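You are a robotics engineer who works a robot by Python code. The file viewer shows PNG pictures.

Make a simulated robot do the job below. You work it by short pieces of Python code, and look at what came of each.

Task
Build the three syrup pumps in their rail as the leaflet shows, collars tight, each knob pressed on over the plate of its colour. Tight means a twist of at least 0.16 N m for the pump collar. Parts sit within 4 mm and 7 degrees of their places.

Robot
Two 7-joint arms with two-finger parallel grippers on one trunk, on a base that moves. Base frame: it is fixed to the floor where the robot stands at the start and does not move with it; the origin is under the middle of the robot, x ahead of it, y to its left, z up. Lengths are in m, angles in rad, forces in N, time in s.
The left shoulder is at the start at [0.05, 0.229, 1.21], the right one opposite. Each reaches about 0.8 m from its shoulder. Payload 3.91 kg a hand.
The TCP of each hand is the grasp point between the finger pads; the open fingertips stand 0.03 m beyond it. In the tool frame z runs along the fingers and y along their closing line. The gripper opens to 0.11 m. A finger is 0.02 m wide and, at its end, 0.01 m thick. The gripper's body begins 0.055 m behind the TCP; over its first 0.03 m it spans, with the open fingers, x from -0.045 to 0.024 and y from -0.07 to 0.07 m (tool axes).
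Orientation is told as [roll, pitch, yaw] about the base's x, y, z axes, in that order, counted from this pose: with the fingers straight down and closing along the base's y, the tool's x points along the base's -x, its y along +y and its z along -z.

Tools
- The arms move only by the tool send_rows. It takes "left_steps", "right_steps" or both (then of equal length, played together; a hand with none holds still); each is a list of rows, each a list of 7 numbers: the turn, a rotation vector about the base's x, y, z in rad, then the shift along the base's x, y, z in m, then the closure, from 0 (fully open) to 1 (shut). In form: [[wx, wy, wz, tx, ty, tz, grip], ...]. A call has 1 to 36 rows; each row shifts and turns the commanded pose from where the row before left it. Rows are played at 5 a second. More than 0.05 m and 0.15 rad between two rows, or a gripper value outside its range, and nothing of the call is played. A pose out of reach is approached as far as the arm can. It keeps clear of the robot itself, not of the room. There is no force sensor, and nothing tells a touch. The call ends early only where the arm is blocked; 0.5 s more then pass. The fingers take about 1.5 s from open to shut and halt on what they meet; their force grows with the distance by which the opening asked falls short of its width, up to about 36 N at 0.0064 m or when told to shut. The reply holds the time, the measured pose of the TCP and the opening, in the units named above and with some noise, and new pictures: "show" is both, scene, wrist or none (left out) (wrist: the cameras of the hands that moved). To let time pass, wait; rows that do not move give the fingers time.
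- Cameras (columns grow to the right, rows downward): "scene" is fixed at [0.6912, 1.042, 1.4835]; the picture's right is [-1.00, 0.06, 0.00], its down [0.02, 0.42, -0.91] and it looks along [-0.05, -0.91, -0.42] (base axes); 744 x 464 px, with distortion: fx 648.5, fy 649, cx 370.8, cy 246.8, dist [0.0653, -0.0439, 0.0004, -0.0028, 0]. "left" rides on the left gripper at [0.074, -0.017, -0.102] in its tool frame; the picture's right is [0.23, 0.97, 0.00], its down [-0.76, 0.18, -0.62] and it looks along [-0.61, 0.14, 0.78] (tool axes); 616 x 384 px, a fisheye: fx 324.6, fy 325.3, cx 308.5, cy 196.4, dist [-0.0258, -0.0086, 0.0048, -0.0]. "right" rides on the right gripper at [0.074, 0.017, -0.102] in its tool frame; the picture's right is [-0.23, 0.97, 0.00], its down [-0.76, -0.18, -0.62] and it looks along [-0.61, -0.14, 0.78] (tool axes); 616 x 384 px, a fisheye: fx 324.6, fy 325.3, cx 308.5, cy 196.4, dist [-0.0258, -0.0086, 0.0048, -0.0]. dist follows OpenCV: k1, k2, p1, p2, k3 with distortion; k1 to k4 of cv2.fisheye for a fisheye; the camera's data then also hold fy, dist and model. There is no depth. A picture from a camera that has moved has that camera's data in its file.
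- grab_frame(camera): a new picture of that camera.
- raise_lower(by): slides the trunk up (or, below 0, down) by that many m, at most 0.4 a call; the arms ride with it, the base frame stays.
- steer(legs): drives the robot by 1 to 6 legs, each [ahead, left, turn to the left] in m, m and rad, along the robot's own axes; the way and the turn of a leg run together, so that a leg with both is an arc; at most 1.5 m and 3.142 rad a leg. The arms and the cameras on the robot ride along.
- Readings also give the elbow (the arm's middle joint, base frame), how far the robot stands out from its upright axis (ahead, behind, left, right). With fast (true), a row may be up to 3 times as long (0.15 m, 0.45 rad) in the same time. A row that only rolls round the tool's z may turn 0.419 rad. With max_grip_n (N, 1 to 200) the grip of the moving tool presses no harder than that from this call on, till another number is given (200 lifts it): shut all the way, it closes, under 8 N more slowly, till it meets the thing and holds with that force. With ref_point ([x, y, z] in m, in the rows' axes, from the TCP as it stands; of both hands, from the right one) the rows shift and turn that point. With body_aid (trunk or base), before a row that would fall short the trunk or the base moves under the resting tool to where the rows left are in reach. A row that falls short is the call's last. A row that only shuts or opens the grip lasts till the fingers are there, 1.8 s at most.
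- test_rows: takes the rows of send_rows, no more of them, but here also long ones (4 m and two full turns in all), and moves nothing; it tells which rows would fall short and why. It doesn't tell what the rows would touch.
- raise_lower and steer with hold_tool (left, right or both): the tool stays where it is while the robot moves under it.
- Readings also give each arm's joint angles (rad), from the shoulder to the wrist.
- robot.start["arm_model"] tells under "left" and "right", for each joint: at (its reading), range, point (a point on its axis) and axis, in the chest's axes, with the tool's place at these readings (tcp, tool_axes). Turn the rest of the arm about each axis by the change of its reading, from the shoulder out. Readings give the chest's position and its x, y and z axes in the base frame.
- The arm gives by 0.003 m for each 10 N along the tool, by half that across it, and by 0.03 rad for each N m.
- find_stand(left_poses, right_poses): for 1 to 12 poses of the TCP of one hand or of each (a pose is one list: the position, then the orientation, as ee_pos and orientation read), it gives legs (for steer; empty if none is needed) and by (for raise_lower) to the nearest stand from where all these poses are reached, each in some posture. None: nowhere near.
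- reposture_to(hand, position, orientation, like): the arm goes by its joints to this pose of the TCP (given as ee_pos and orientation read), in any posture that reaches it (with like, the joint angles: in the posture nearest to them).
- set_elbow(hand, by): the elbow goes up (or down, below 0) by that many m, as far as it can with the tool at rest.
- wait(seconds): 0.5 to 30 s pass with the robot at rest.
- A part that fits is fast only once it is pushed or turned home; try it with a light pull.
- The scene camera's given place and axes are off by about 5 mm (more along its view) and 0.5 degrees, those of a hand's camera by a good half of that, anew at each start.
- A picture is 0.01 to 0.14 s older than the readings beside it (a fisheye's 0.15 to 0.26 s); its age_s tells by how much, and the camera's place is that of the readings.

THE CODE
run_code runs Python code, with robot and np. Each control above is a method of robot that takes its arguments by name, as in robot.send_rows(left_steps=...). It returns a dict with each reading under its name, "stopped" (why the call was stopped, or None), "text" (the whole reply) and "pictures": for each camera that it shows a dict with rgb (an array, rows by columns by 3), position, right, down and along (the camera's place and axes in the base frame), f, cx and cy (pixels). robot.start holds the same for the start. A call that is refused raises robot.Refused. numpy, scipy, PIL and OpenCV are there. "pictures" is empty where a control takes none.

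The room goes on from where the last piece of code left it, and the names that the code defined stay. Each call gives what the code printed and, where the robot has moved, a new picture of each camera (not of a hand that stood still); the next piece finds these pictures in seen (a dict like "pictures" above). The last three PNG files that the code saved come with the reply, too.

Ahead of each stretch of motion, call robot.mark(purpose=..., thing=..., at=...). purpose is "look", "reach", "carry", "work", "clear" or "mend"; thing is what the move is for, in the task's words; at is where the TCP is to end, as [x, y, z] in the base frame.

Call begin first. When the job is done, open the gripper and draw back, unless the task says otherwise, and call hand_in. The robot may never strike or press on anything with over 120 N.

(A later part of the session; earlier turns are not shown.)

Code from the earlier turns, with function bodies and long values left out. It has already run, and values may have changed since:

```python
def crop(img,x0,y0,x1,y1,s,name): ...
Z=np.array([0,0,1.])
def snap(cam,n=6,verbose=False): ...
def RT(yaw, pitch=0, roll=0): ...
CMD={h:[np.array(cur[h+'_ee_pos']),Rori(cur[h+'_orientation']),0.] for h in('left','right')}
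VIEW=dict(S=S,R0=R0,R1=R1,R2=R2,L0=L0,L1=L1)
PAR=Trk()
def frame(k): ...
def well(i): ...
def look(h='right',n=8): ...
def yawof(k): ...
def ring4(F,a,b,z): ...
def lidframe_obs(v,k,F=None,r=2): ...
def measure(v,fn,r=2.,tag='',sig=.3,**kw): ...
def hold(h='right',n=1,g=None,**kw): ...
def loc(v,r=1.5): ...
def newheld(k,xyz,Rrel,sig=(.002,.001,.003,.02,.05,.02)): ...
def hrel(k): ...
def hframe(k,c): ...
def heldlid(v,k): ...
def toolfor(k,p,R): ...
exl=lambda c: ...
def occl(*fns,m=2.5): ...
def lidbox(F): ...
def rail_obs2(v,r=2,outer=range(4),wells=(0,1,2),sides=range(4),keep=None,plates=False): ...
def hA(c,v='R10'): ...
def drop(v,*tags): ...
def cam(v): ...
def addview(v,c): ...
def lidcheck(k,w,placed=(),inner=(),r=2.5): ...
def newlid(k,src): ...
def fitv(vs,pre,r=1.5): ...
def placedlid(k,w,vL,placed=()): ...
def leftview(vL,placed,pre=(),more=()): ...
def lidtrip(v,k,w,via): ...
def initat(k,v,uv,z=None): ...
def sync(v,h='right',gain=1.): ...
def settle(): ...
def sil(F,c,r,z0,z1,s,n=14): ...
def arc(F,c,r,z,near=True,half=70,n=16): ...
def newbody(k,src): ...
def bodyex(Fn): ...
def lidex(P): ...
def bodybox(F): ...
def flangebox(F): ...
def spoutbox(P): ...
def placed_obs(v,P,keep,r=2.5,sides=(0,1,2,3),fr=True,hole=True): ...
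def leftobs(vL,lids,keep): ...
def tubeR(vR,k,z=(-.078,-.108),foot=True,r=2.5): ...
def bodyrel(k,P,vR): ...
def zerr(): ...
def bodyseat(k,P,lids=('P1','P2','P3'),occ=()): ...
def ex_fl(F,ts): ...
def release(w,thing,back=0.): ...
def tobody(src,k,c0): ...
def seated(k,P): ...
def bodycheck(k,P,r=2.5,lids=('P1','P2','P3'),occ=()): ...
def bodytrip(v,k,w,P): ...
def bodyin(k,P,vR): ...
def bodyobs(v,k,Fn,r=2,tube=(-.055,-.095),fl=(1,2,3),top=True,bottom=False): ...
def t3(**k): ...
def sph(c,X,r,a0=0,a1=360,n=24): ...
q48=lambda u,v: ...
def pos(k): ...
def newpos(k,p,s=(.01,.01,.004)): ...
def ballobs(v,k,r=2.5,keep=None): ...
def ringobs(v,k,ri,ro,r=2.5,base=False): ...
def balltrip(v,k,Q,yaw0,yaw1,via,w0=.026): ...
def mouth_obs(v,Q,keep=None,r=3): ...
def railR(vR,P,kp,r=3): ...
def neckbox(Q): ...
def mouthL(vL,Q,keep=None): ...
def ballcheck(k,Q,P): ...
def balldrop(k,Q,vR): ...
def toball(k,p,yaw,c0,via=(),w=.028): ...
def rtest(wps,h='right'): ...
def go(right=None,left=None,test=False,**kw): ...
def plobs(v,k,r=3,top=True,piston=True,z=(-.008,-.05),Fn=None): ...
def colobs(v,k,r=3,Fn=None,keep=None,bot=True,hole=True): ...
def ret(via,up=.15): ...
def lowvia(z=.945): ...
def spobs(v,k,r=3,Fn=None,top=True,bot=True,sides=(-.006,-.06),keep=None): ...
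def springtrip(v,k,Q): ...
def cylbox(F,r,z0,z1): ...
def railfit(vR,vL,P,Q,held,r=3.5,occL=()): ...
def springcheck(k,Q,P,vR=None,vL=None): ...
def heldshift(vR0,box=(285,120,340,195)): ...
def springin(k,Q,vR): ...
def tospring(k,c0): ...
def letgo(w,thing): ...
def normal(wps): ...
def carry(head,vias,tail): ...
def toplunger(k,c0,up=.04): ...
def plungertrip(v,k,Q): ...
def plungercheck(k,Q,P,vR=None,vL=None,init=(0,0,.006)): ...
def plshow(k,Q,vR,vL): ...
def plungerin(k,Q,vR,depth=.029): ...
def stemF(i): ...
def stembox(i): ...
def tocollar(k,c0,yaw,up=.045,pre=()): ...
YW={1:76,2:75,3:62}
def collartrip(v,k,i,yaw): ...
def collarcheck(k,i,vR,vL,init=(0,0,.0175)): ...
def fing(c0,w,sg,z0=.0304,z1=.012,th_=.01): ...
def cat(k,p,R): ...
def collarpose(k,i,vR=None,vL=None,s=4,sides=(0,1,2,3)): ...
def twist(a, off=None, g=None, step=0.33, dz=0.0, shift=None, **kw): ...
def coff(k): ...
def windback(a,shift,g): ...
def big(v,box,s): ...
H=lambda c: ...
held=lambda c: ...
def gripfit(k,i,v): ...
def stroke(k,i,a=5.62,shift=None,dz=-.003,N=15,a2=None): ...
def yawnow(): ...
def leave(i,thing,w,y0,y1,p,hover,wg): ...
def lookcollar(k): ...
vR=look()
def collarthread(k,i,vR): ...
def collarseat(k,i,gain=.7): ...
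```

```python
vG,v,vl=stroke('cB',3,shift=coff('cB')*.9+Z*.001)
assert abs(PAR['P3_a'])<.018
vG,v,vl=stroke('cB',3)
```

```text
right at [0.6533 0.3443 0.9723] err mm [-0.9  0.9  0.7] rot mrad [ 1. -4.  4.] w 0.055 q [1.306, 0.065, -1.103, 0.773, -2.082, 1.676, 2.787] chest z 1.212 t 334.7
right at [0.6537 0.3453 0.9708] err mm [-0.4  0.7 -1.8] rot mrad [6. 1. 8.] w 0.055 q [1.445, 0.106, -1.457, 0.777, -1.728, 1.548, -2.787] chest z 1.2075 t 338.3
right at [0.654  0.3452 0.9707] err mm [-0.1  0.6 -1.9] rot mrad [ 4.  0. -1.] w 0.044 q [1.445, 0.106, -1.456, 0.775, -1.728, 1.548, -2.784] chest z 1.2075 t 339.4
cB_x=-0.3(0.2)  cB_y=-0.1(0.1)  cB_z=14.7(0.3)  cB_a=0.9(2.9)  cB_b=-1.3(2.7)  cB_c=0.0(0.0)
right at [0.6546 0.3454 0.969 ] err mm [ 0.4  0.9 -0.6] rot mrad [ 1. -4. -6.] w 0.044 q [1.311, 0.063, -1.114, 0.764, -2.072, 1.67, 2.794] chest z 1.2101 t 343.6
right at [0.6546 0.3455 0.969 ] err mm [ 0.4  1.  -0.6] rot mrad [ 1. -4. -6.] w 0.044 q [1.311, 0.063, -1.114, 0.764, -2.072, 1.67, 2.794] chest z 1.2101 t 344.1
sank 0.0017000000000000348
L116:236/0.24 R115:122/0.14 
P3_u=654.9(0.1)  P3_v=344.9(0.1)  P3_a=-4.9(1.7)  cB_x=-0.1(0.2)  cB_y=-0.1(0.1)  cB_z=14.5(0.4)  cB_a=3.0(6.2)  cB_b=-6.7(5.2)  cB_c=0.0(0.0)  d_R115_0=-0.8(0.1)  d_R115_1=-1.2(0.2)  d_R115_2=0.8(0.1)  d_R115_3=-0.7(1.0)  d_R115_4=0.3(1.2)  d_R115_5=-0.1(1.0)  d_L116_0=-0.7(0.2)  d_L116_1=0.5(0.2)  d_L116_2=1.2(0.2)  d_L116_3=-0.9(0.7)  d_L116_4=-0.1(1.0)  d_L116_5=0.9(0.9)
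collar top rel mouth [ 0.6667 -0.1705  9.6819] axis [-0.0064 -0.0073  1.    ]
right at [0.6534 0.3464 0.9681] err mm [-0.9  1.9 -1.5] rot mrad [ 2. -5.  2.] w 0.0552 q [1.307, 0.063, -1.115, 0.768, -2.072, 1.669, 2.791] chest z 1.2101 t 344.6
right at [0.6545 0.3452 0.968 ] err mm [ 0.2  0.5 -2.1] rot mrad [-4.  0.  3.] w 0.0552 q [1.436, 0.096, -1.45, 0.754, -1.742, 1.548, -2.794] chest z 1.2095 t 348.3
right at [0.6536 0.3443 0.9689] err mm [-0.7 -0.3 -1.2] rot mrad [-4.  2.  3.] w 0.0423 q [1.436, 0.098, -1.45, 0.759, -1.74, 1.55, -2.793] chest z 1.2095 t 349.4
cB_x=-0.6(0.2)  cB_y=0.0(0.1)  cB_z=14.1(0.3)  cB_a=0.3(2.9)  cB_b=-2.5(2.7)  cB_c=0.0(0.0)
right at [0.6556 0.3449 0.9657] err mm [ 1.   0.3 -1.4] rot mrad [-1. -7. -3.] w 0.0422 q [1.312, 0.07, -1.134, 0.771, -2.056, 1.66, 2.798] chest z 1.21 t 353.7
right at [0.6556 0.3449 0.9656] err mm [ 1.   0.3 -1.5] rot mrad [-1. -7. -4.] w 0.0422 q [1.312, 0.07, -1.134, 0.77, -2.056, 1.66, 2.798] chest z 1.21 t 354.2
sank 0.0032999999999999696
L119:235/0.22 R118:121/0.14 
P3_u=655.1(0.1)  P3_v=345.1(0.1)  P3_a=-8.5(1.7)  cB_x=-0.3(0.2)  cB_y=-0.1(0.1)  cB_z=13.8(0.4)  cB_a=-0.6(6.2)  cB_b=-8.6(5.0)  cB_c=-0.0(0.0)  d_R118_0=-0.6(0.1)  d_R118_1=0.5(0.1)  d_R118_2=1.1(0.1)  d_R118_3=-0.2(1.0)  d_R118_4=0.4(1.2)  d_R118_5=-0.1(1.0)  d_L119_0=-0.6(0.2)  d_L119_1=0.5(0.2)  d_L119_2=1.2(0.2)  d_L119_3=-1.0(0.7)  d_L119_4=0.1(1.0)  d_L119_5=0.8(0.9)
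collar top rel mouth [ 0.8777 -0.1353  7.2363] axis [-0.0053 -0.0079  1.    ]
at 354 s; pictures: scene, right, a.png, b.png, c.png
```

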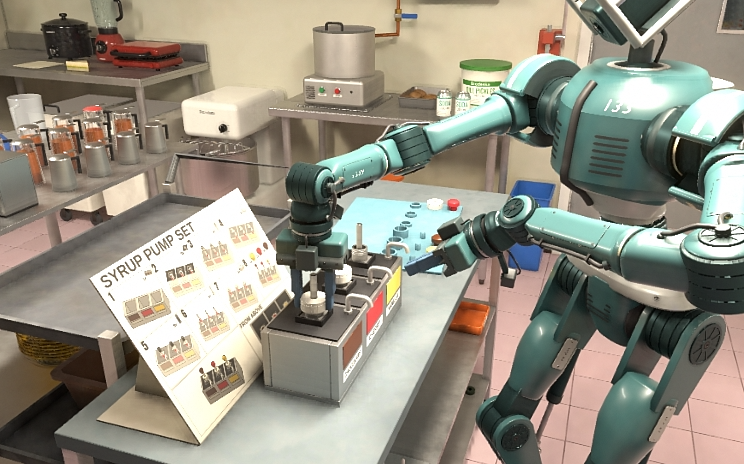

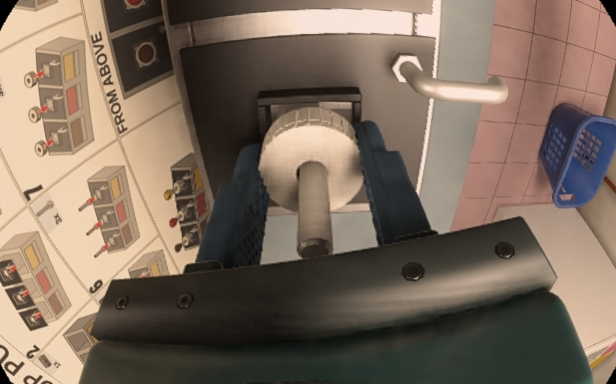

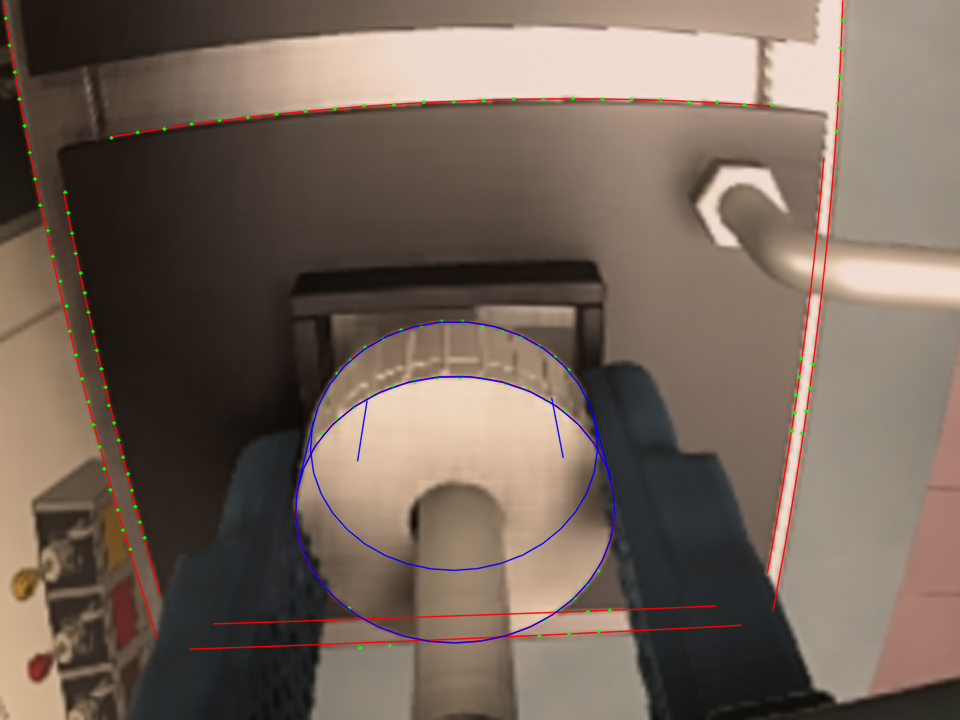

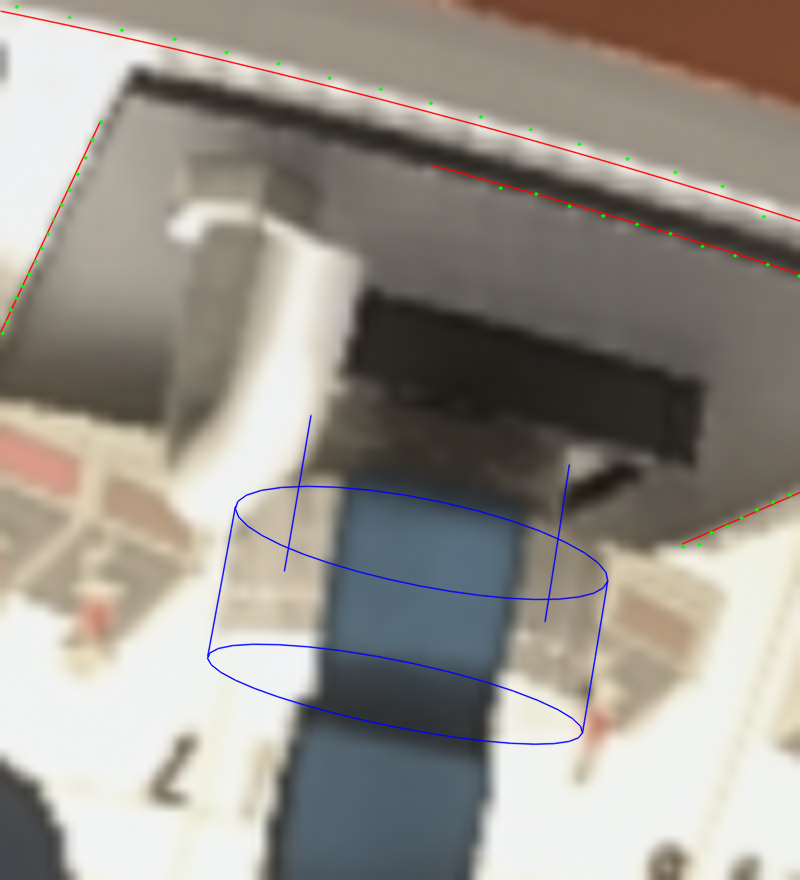

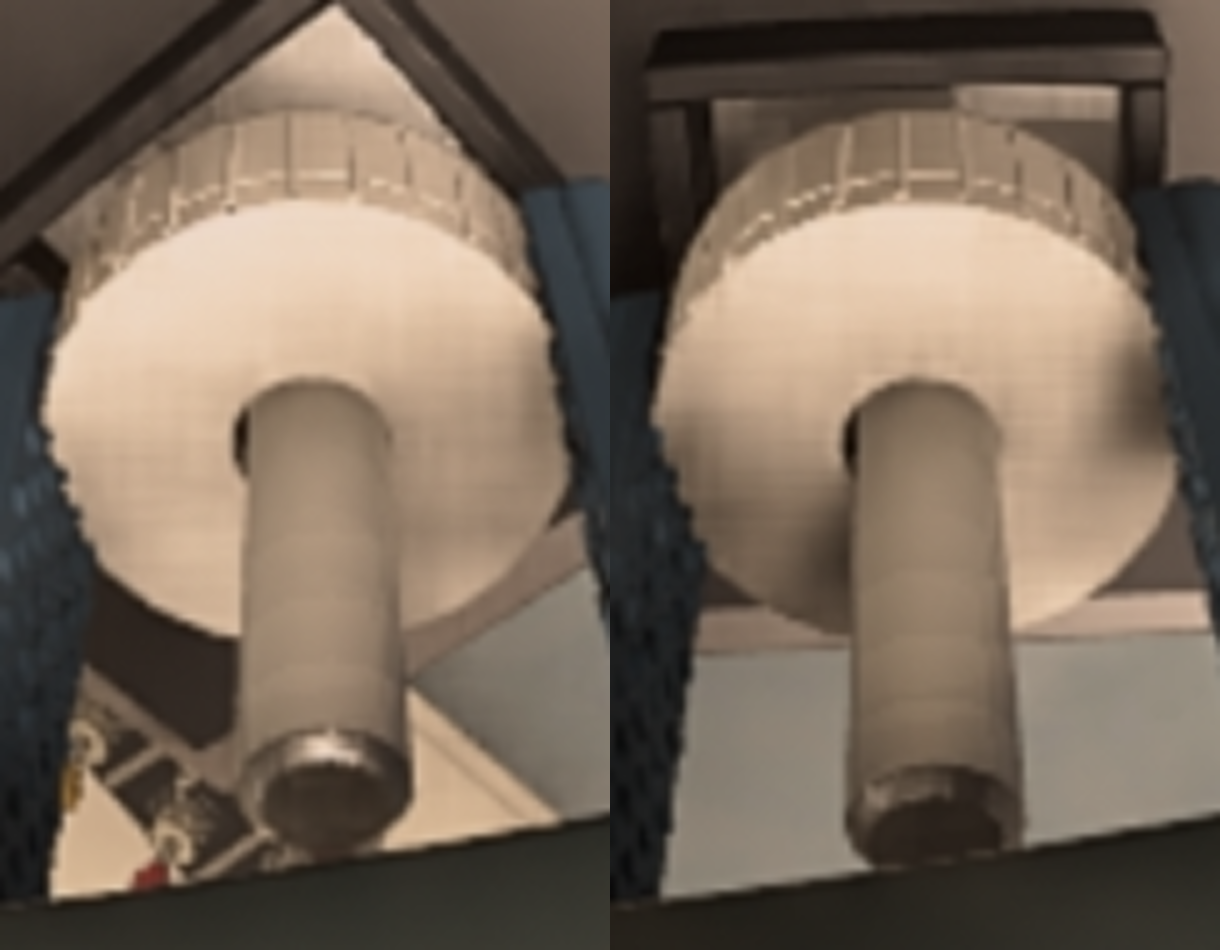

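```python
vG,v,vl=stroke('cB',3,a2=4.55,dz=-.002)
```

```text
right at [0.653  0.3458 0.9663] err mm [-1.7  1.2 -0.8] rot mrad [-3. -2.  0.] w 0.0552 q [1.312, 0.066, -1.134, 0.764, -2.053, 1.66, 2.791] chest z 1.21 t 354.9
right at [0.654  0.3456 0.9655] err mm [-0.7  0.8 -2.1] rot mrad [ 2. -1.  2.] w 0.0552 q [1.428, 0.094, -1.452, 0.749, -1.745, 1.539, -2.796] chest z 1.2111 t 358.5
right at [0.6542 0.3455 0.9655] err mm [-0.5  0.8 -2.1] rot mrad [1. 2. 4.] w 0.0439 q [1.428, 0.094, -1.45, 0.75, -1.745, 1.538, -2.8] chest z 1.2111 t 359.7
cB_x=0.3(0.2)  cB_y=-0.0(0.1)  cB_z=13.5(0.3)  cB_a=0.6(2.9)  cB_b=-1.4(2.7)  cB_c=0.0(0.0)
right at [0.6523 0.3448 0.964 ] err mm [-1.9  0.2 -1.6] rot mrad [ 2.  3. 10.] w 0.0421 q [1.346, 0.077, -1.23, 0.756, -1.955, 1.62, 1.726] chest z 1.2096 t 363.3
right at [0.6523 0.3448 0.964 ] err mm [-1.9  0.2 -1.6] rot mrad [ 2.  3. 10.] w 0.0421 q [1.346, 0.077, -1.23, 0.756, -1.955, 1.62, 1.726] chest z 1.2096 t 363.8
sank 0.0015000000000000568
L122:234/0.23 R121:108/0.18 
P3_u=655.5(0.1)  P3_v=344.7(0.1)  P3_a=-24.9(1.6)  cB_x=0.0(0.5)  cB_y=-0.6(0.2)  cB_z=12.9(1.2)  cB_a=1.9(7.6)  cB_b=-43.0(7.7)  cB_c=0.0(0.0)  d_R121_0=-0.3(0.1)  d_R121_1=-0.3(0.1)  d_R121_2=1.3(0.1)  d_R121_3=-0.3(1.1)  d_R121_4=-0.8(1.0)  d_R121_5=0.1(0.9)  d_L122_0=-0.6(0.2)  d_L122_1=0.5(0.2)  d_L122_2=1.1(0.2)  d_L122_3=-1.5(0.7)  d_L122_4=-0.2(1.0)  d_L122_5=1.1(0.9)
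collar top rel mouth [-1.4415  1.1512  6.5048] axis [ 0.0419 -0.0181  0.999 ]
at 364 s; pictures: scene, right, a.png, b.png, c.png
```

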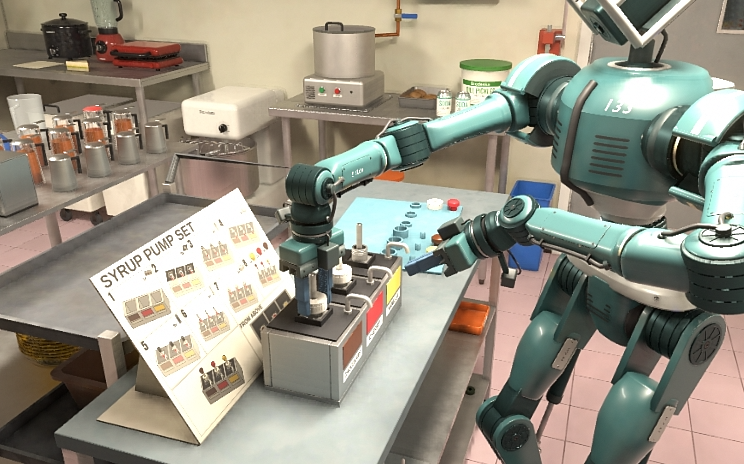

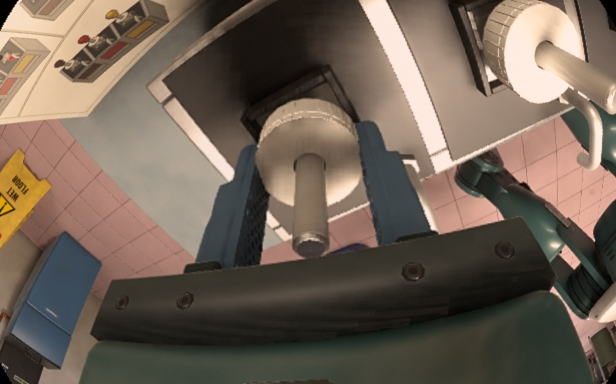

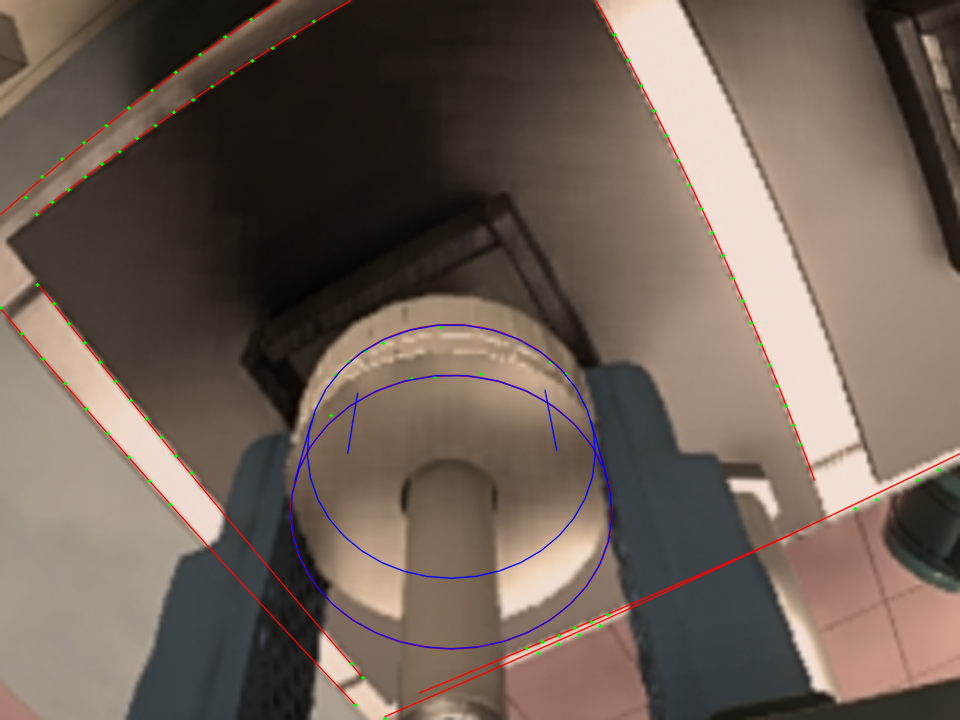

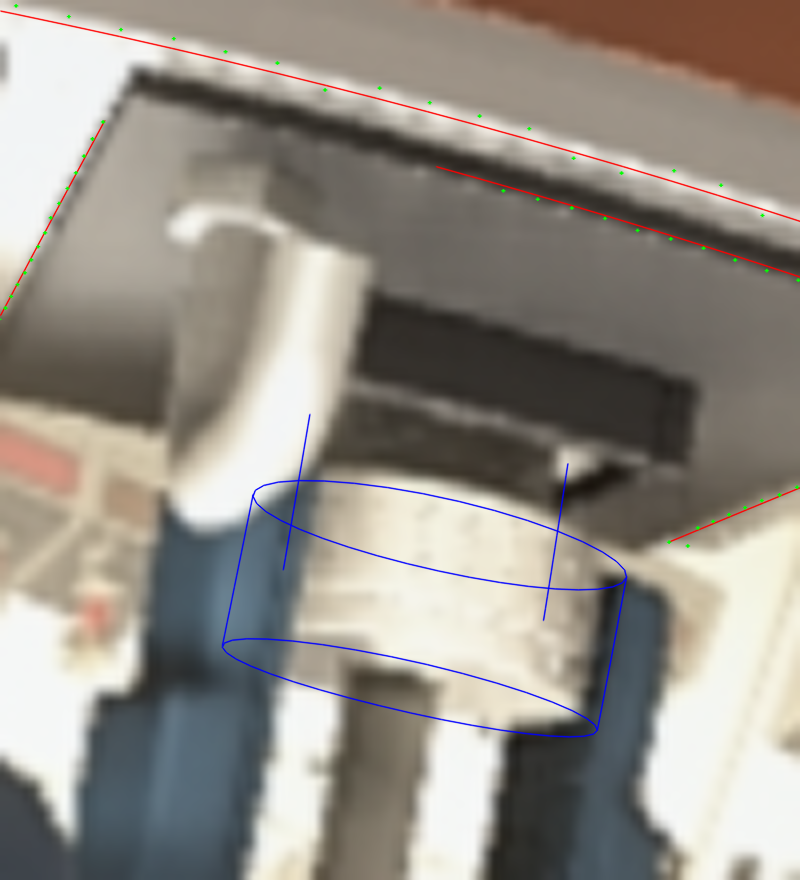

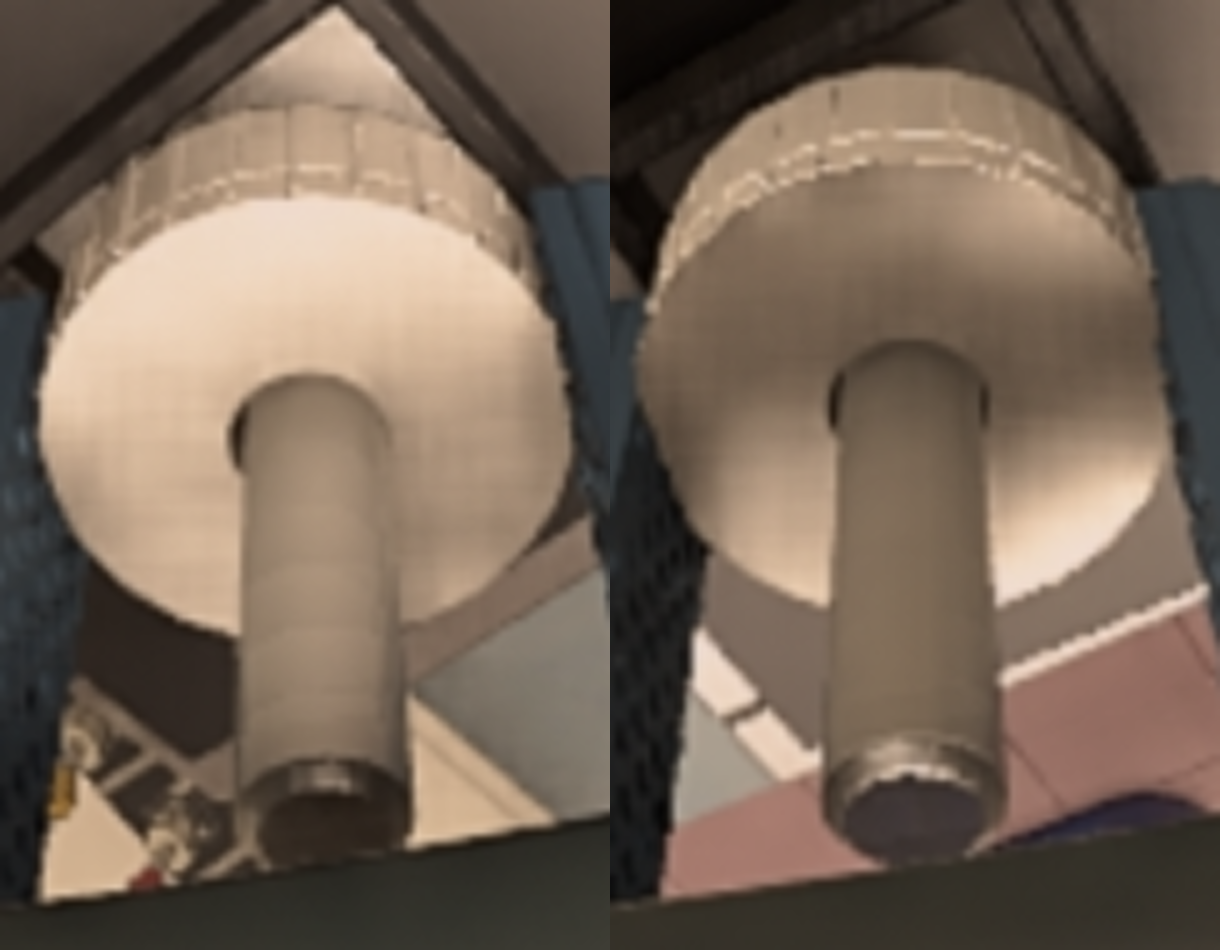

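```python
y0=yawnow(); y0=y0-360 if y0>0 else y0; print(y0)
leave(3,'collar',.057,y0,-40,('collar',pos('col3')+Z*.016),pos('col3')+Z*.047,.058)
vR,k2=lookcollar('col3'); vL=look('left'); crop(VIEW[vL]['rgb'],120,20,440,190,4,'b.png')
```

```text
-198.69579678452456
right at [0.6547 0.345  0.9622] err mm [ 0.5  0.4 -3.4] rot mrad [ 2.  3. -1.] w 0.0572 q [1.344, 0.079, -1.23, 0.756, -1.957, 1.618, 1.731] chest z 1.2096 t 364.4
right at [ 0.6664 -0.5395  0.8617] err mm [ 0.8 -0.6 -1.5] rot mrad [-0.  3. -1.] w 0.0572 q [1.496, 2.215, -2.14, 1.292, -1.321, 0.986, -2.677] chest z 1.2105 t 370.6
right at [ 0.6665 -0.5393  0.8619] err mm [ 0.9 -0.4 -1.3] rot mrad [-0.  3. -1.] w 0.0572 q [1.496, 2.215, -2.14, 1.293, -1.323, 0.986, -2.676] chest z 1.2105 t 371.1
R123:46/0.18 
d_R123_0=0.0(0.8)  d_R123_1=-0.0(0.8)  d_R123_2=-0.2(0.5)  d_R123_3=0.0(1.2)  d_R123_4=-0.0(1.2)  d_R123_5=-0.0(1.2)  col3n_u=663.6(0.8)  col3n_v=-538.2(0.8)  col3n_z=816.3(0.4)  col3n_a=0.0(0.0)
R123:81/0.22 
d_R123_0=0.0(0.8)  d_R123_1=-0.0(0.8)  d_R123_2=0.2(0.5)  d_R123_3=0.2(1.2)  d_R123_4=0.1(1.2)  d_R123_5=0.0(1.2)  col3n_u=663.8(0.8)  col3n_v=-538.6(0.8)  col3n_z=816.2(0.4)  col3n_a=-0.0(0.0)
at 371 s; pictures: scene, right, a.png, b.png
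```

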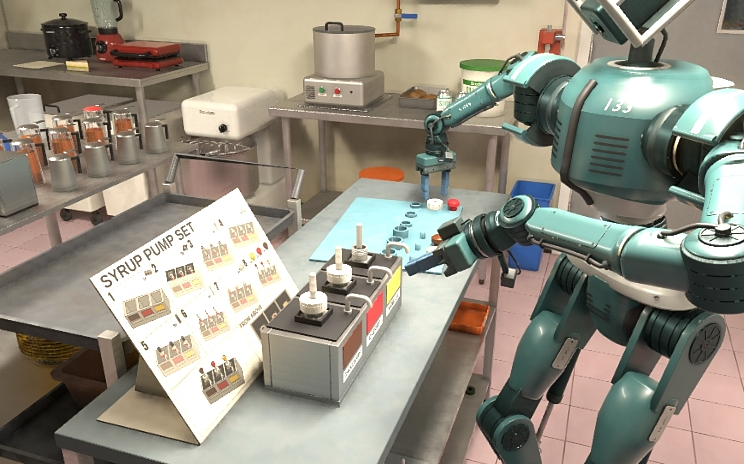

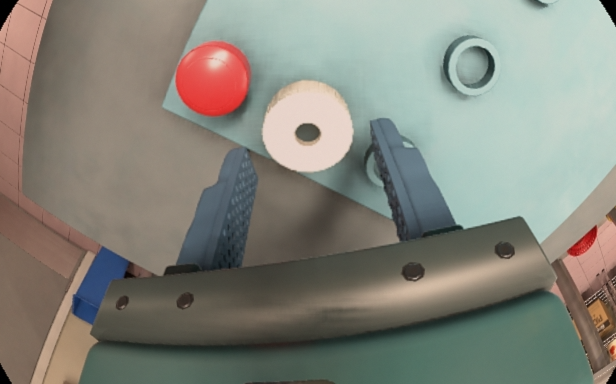

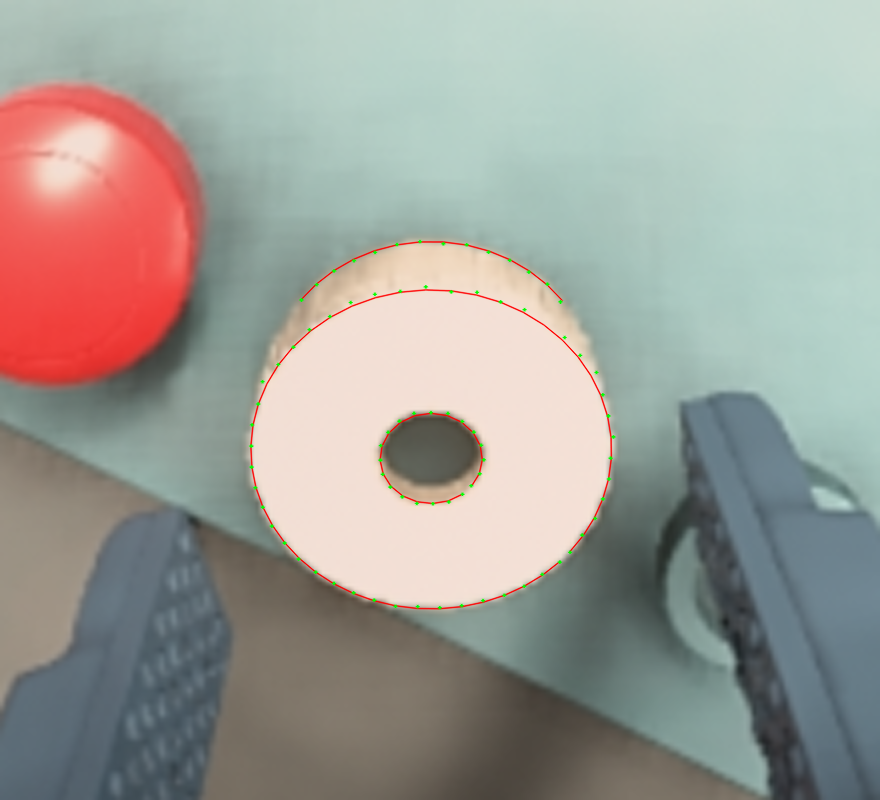

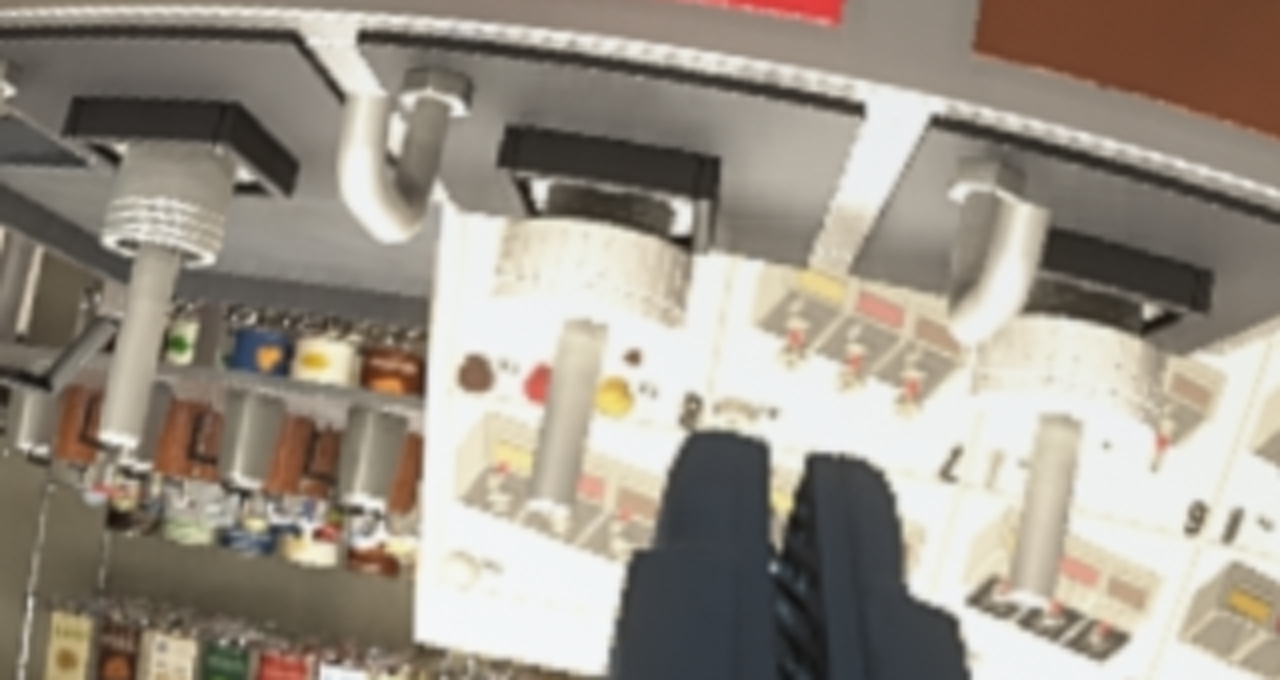

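```python
collartrip(vR,k2,1,-40)
vR=look(); vL=look('left'); collarcheck('cC',1,vR,vL,init=(0,0,.016))
```

```text
right at [ 0.6632 -0.5383  0.8323] err mm [-0.7  0.3  0.3] rot mrad [-0.  3. -1.] w 0.0572 q [1.566, 2.194, -2.238, 1.255, -1.325, 0.941, -2.686] chest z 1.2052 t 372.4
right at [ 0.6633 -0.5383  0.8324] err mm [-0.6  0.4  0.4] rot mrad [-2.  1. -1.] w 0.045 q [1.566, 2.194, -2.238, 1.255, -1.325, 0.941, -2.686] chest z 1.2052 t 373.6
path 0
right at [0.6578 0.1149 1.0438] err mm [-1.4  1.2  1. ] rot mrad [ 3. -4.  4.] w 0.045 q [1.388, 0.913, -1.265, 1.855, -1.639, 1.751, -2.773] chest z 1.2109 t 378.6
right at [0.6578 0.1146 1.0438] err mm [-1.3  0.8  1. ] rot mrad [ 6. -2.  4.] w 0.045 q [1.388, 0.913, -1.265, 1.855, -1.639, 1.751, -2.773] chest z 1.2109 t 379.1
L126:235/0.24 R125:151/0.13 
P1_u=657.8(0.1)  P1_v=112.7(0.1)  d_R125_0=-0.2(0.2)  d_R125_1=-0.1(0.2)  d_R125_2=1.2(0.2)  d_R125_3=-0.1(1.1)  d_R125_4=0.0(1.2)  d_R125_5=-0.1(0.8)  d_L126_0=-0.7(0.2)  d_L126_1=0.5(0.2)  d_L126_2=1.1(0.2)  d_L126_3=-1.5(0.7)  d_L126_4=-0.1(1.0)  d_L126_5=1.2(0.9)  cC_x=0.5(0.4)  cC_y=0.1(0.1)  cC_z=15.6(0.6)  cC_a=2.3(6.5)  cC_b=-5.0(11.6)  cC_c=-0.0(0.0)
L126:272/0.24 R125:182/0.13 
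P1_u=657.8(0.1)  P1_v=112.7(0.1)  Q1_u=658.5(0.4)  Q1_v=112.9(0.3)  St1_u=658.9(0.6)  St1_v=113.4(0.4)  d_R125_0=-0.2(0.2)  d_R125_1=-0.1(0.2)  d_R125_2=1.2(0.2)  d_R125_3=0.0(1.1)  d_R125_4=0.0(1.2)  d_R125_5=-0.2(0.8)  d_L126_0=-0.7(0.2)  d_L126_1=0.5(0.2)  d_L126_2=1.1(0.2)  d_L126_3=-1.4(0.7)  d_L126_4=-0.1(1.0)  d_L126_5=1.2(0.9)  cC_x=0.4(0.1)  cC_y=0.1(0.1)  cC_z=15.7(0.3)  cC_a=4.3(6.0)  cC_b=-6.7(5.2)  cC_c=0.0(0.0)
collar top rel stem top [-0.7352  0.3861 30.5559] rel mouth [-0.3305  0.9013 82.4667] axis [-0.0091 -0.0094  0.9999]
at 379 s; pictures: scene, right, a.png, b.png
```

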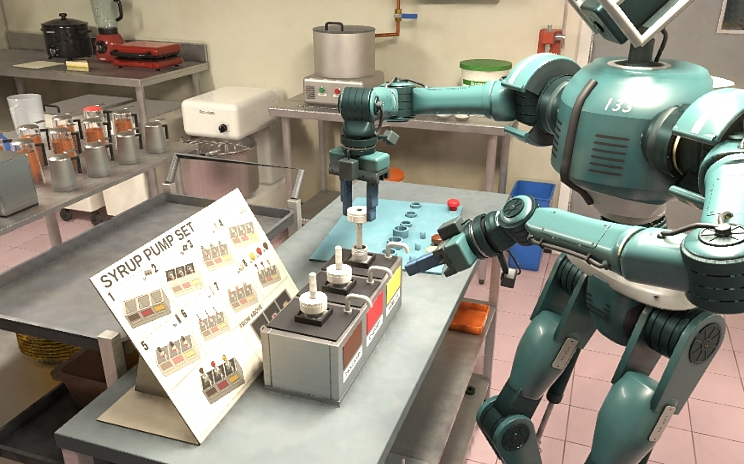

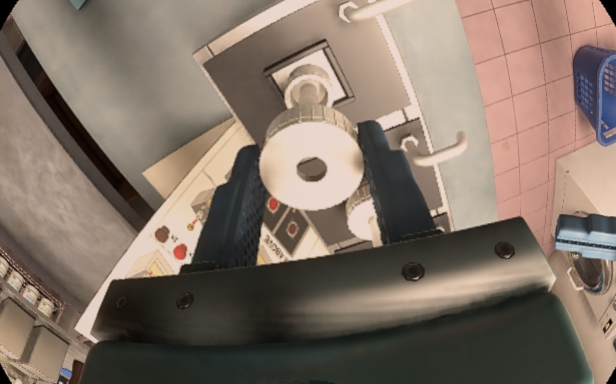

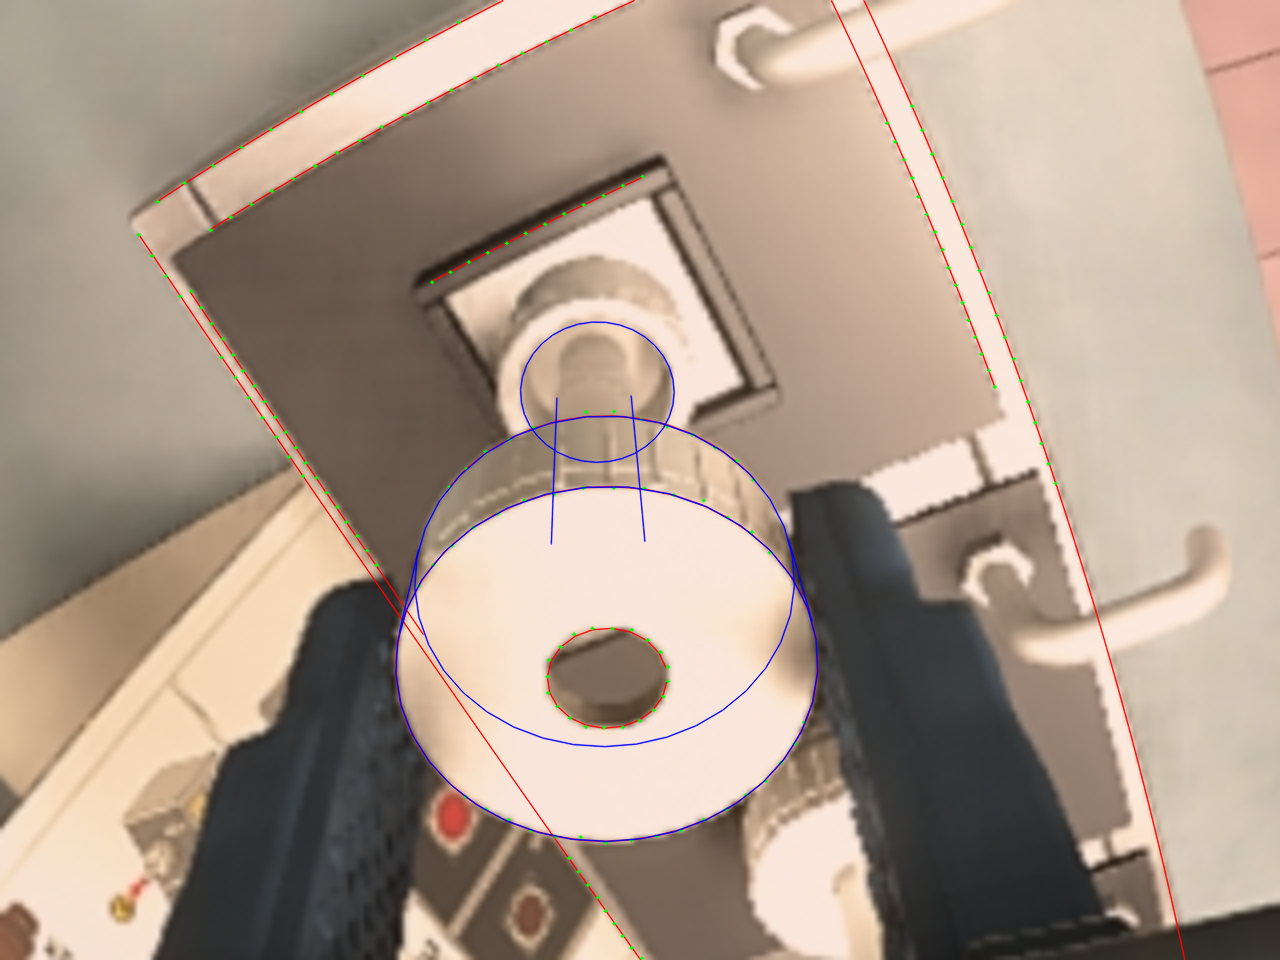

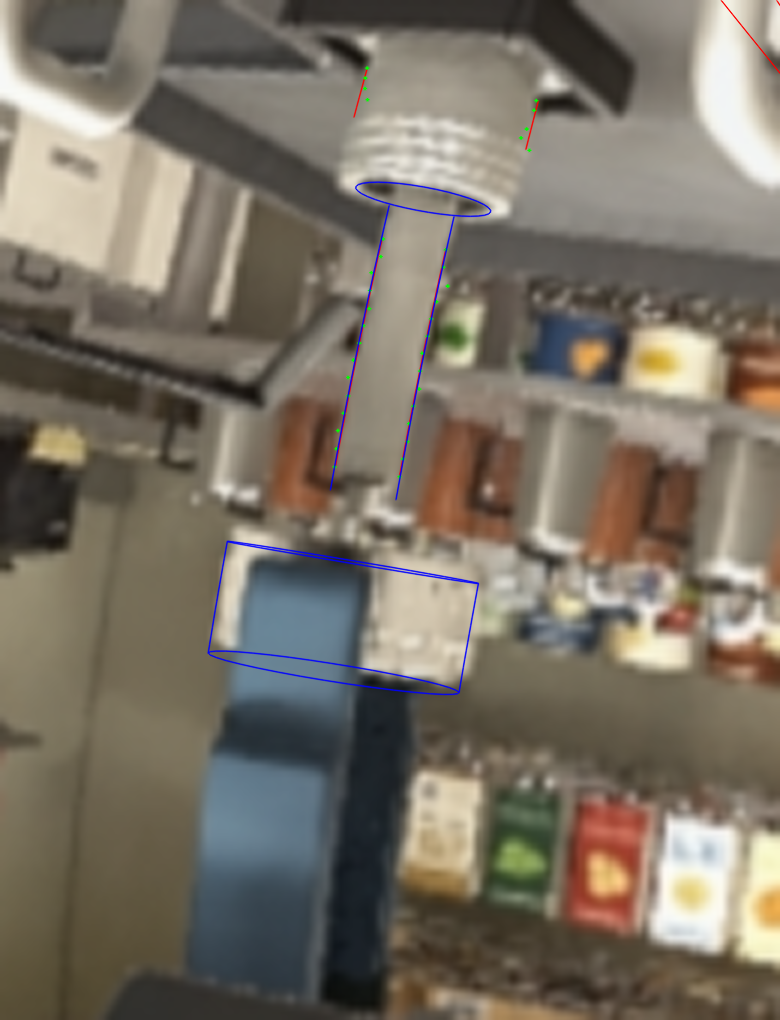

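```python
collarthread('cC',1,vR)
```

```text
right at [0.66   0.1136 1.0019] err mm [ 0.9 -0.2 -2.2] rot mrad [-1.  5.  1.] w 0.045 q [1.312, 0.918, -1.3, 1.847, -1.698, 1.674, -2.789] chest z 1.2109 t 381.3
at 381 s; pictures: scene, right, a.png
```

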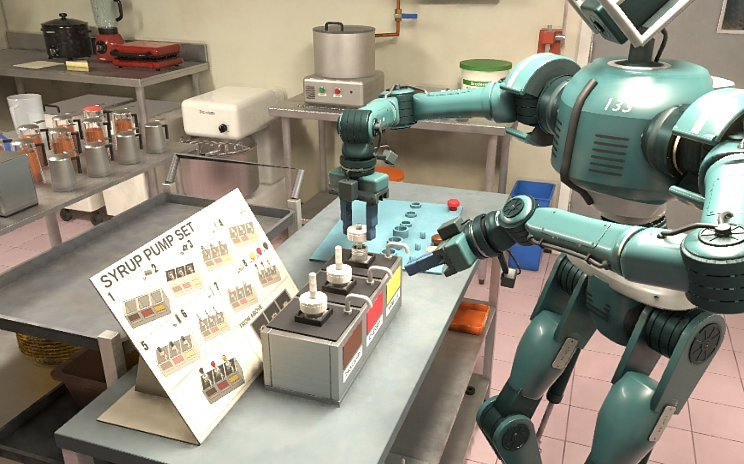

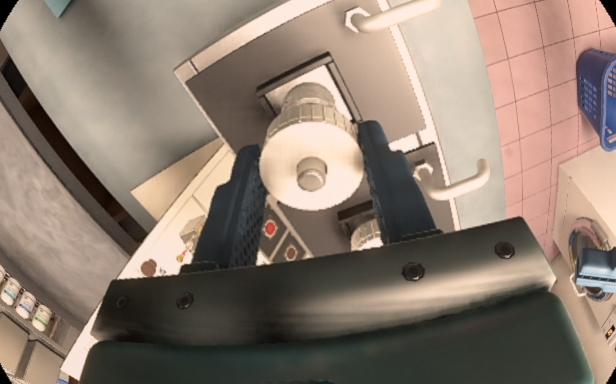

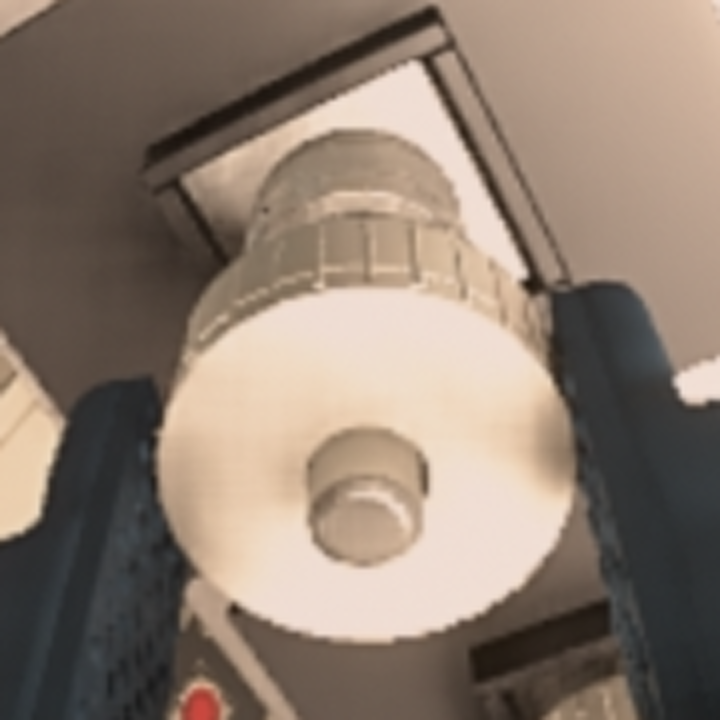

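```python
v,vl=collarseat('cC',1)
h=(hframe('cC',cam(v))[0]-frame('Q1')[0])[2]; assert .0132<h<.0156,h
robot.mark(purpose='work',thing='collar',at=list(CMD['right'][0]-Z*.001))
twist(5.62,coff('cC'),dz=-.001); settle(); v,vl=collarpose('cC',1)
```

```text
right at [0.6599 0.1136 1.002 ] err mm [ 0.8 -0.2 -2.1] rot mrad [-1.  5.  1.] w 0.045 q [1.312, 0.918, -1.3, 1.848, -1.698, 1.674, -2.789] chest z 1.2109 t 381.8
L128:235/0.22 R127:146/0.12 
P1_u=657.7(0.1)  P1_v=112.6(0.1)  P1_a=4.3(2.0)  cC_x=0.4(0.2)  cC_y=0.1(0.1)  cC_z=15.8(0.3)  cC_a=5.2(6.2)  cC_b=-6.2(6.5)  cC_c=-0.0(0.0)  d_R127_0=-0.8(0.2)  d_R127_1=0.3(0.1)  d_R127_2=1.2(0.1)  d_R127_3=0.1(1.1)  d_R127_4=0.5(1.2)  d_R127_5=0.6(0.9)  d_L128_0=-0.7(0.2)  d_L128_1=0.6(0.2)  d_L128_2=1.1(0.2)  d_L128_3=-1.4(0.7)  d_L128_4=-0.2(1.0)  d_L128_5=1.4(0.9)
collar top rel mouth [ 0.205   0.5492 41.6268] axis [-0.001  -0.0041  1.    ]
right at [0.659  0.1119 0.9763] err mm [ 0.3 -1.4  2.6] rot mrad [ 3.  0. -4.] w 0.0451 q [1.264, 0.92, -1.323, 1.847, -1.749, 1.618, -2.787] chest z 1.2111 t 383.9
right at [0.659  0.1119 0.9763] err mm [ 0.3 -1.4  2.6] rot mrad [ 3.  0. -4.] w 0.0451 q [1.264, 0.92, -1.323, 1.847, -1.749, 1.618, -2.787] chest z 1.2111 t 384.4
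L130:234/0.25 R129:130/0.11 
P1_u=657.8(0.1)  P1_v=112.6(0.1)  P1_a=1.1(1.9)  cC_x=0.1(0.2)  cC_y=-0.0(0.1)  cC_z=15.6(0.3)  cC_a=4.3(6.0)  cC_b=-2.8(5.4)  cC_c=0.0(0.0)  d_R129_0=-0.8(0.1)  d_R129_1=0.5(0.1)  d_R129_2=1.4(0.1)  d_R129_3=0.2(1.1)  d_R129_4=-0.1(1.2)  d_R129_5=0.1(0.9)  d_L130_0=-0.7(0.2)  d_L130_1=0.7(0.2)  d_L130_2=1.1(0.2)  d_L130_3=-1.5(0.7)  d_L130_4=-0.5(1.0)  d_L130_5=1.6(0.9)
collar top rel mouth [-0.288  -0.2517 15.0004] axis [-0.0054 -0.0048  1.    ]
right at [0.6583 0.1132 0.9735] err mm [-0.4 -0.   0.8] rot mrad [-3. -0. -1.] w 0.0451 q [1.016, 0.846, -0.998, 1.84, -1.883, 1.792, 2.787] chest z 1.2089 t 388.7
right at [0.6583 0.1132 0.9735] err mm [-0.4 -0.   0.8] rot mrad [-1.  2. -3.] w 0.0451 q [1.016, 0.846, -0.998, 1.84, -1.883, 1.792, 2.787] chest z 1.2089 t 389.2
L132:234/0.24 R131:132/0.18 
P1_u=657.8(0.1)  P1_v=112.7(0.1)  P1_a=1.9(1.8)  cC_x=0.2(0.2)  cC_y=-0.1(0.1)  cC_z=15.3(0.4)  cC_a=-1.8(6.2)  cC_b=-1.0(5.4)  cC_c=0.0(0.0)  d_R131_0=-0.0(0.1)  d_R131_1=-0.7(0.1)  d_R131_2=1.4(0.1)  d_R131_3=0.3(1.1)  d_R131_4=-0.0(1.2)  d_R131_5=-0.2(1.0)  d_L132_0=-0.7(0.2)  d_L132_1=0.6(0.2)  d_L132_2=1.1(0.2)  d_L132_3=-1.5(0.7)  d_L132_4=-0.5(1.0)  d_L132_5=1.7(0.9)
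collar top rel mouth [ 0.3124 -0.2856 12.6892] axis [0.0024 0.0008 1.    ]
at 389 s; pictures: scene, right, a.png, b.png
```

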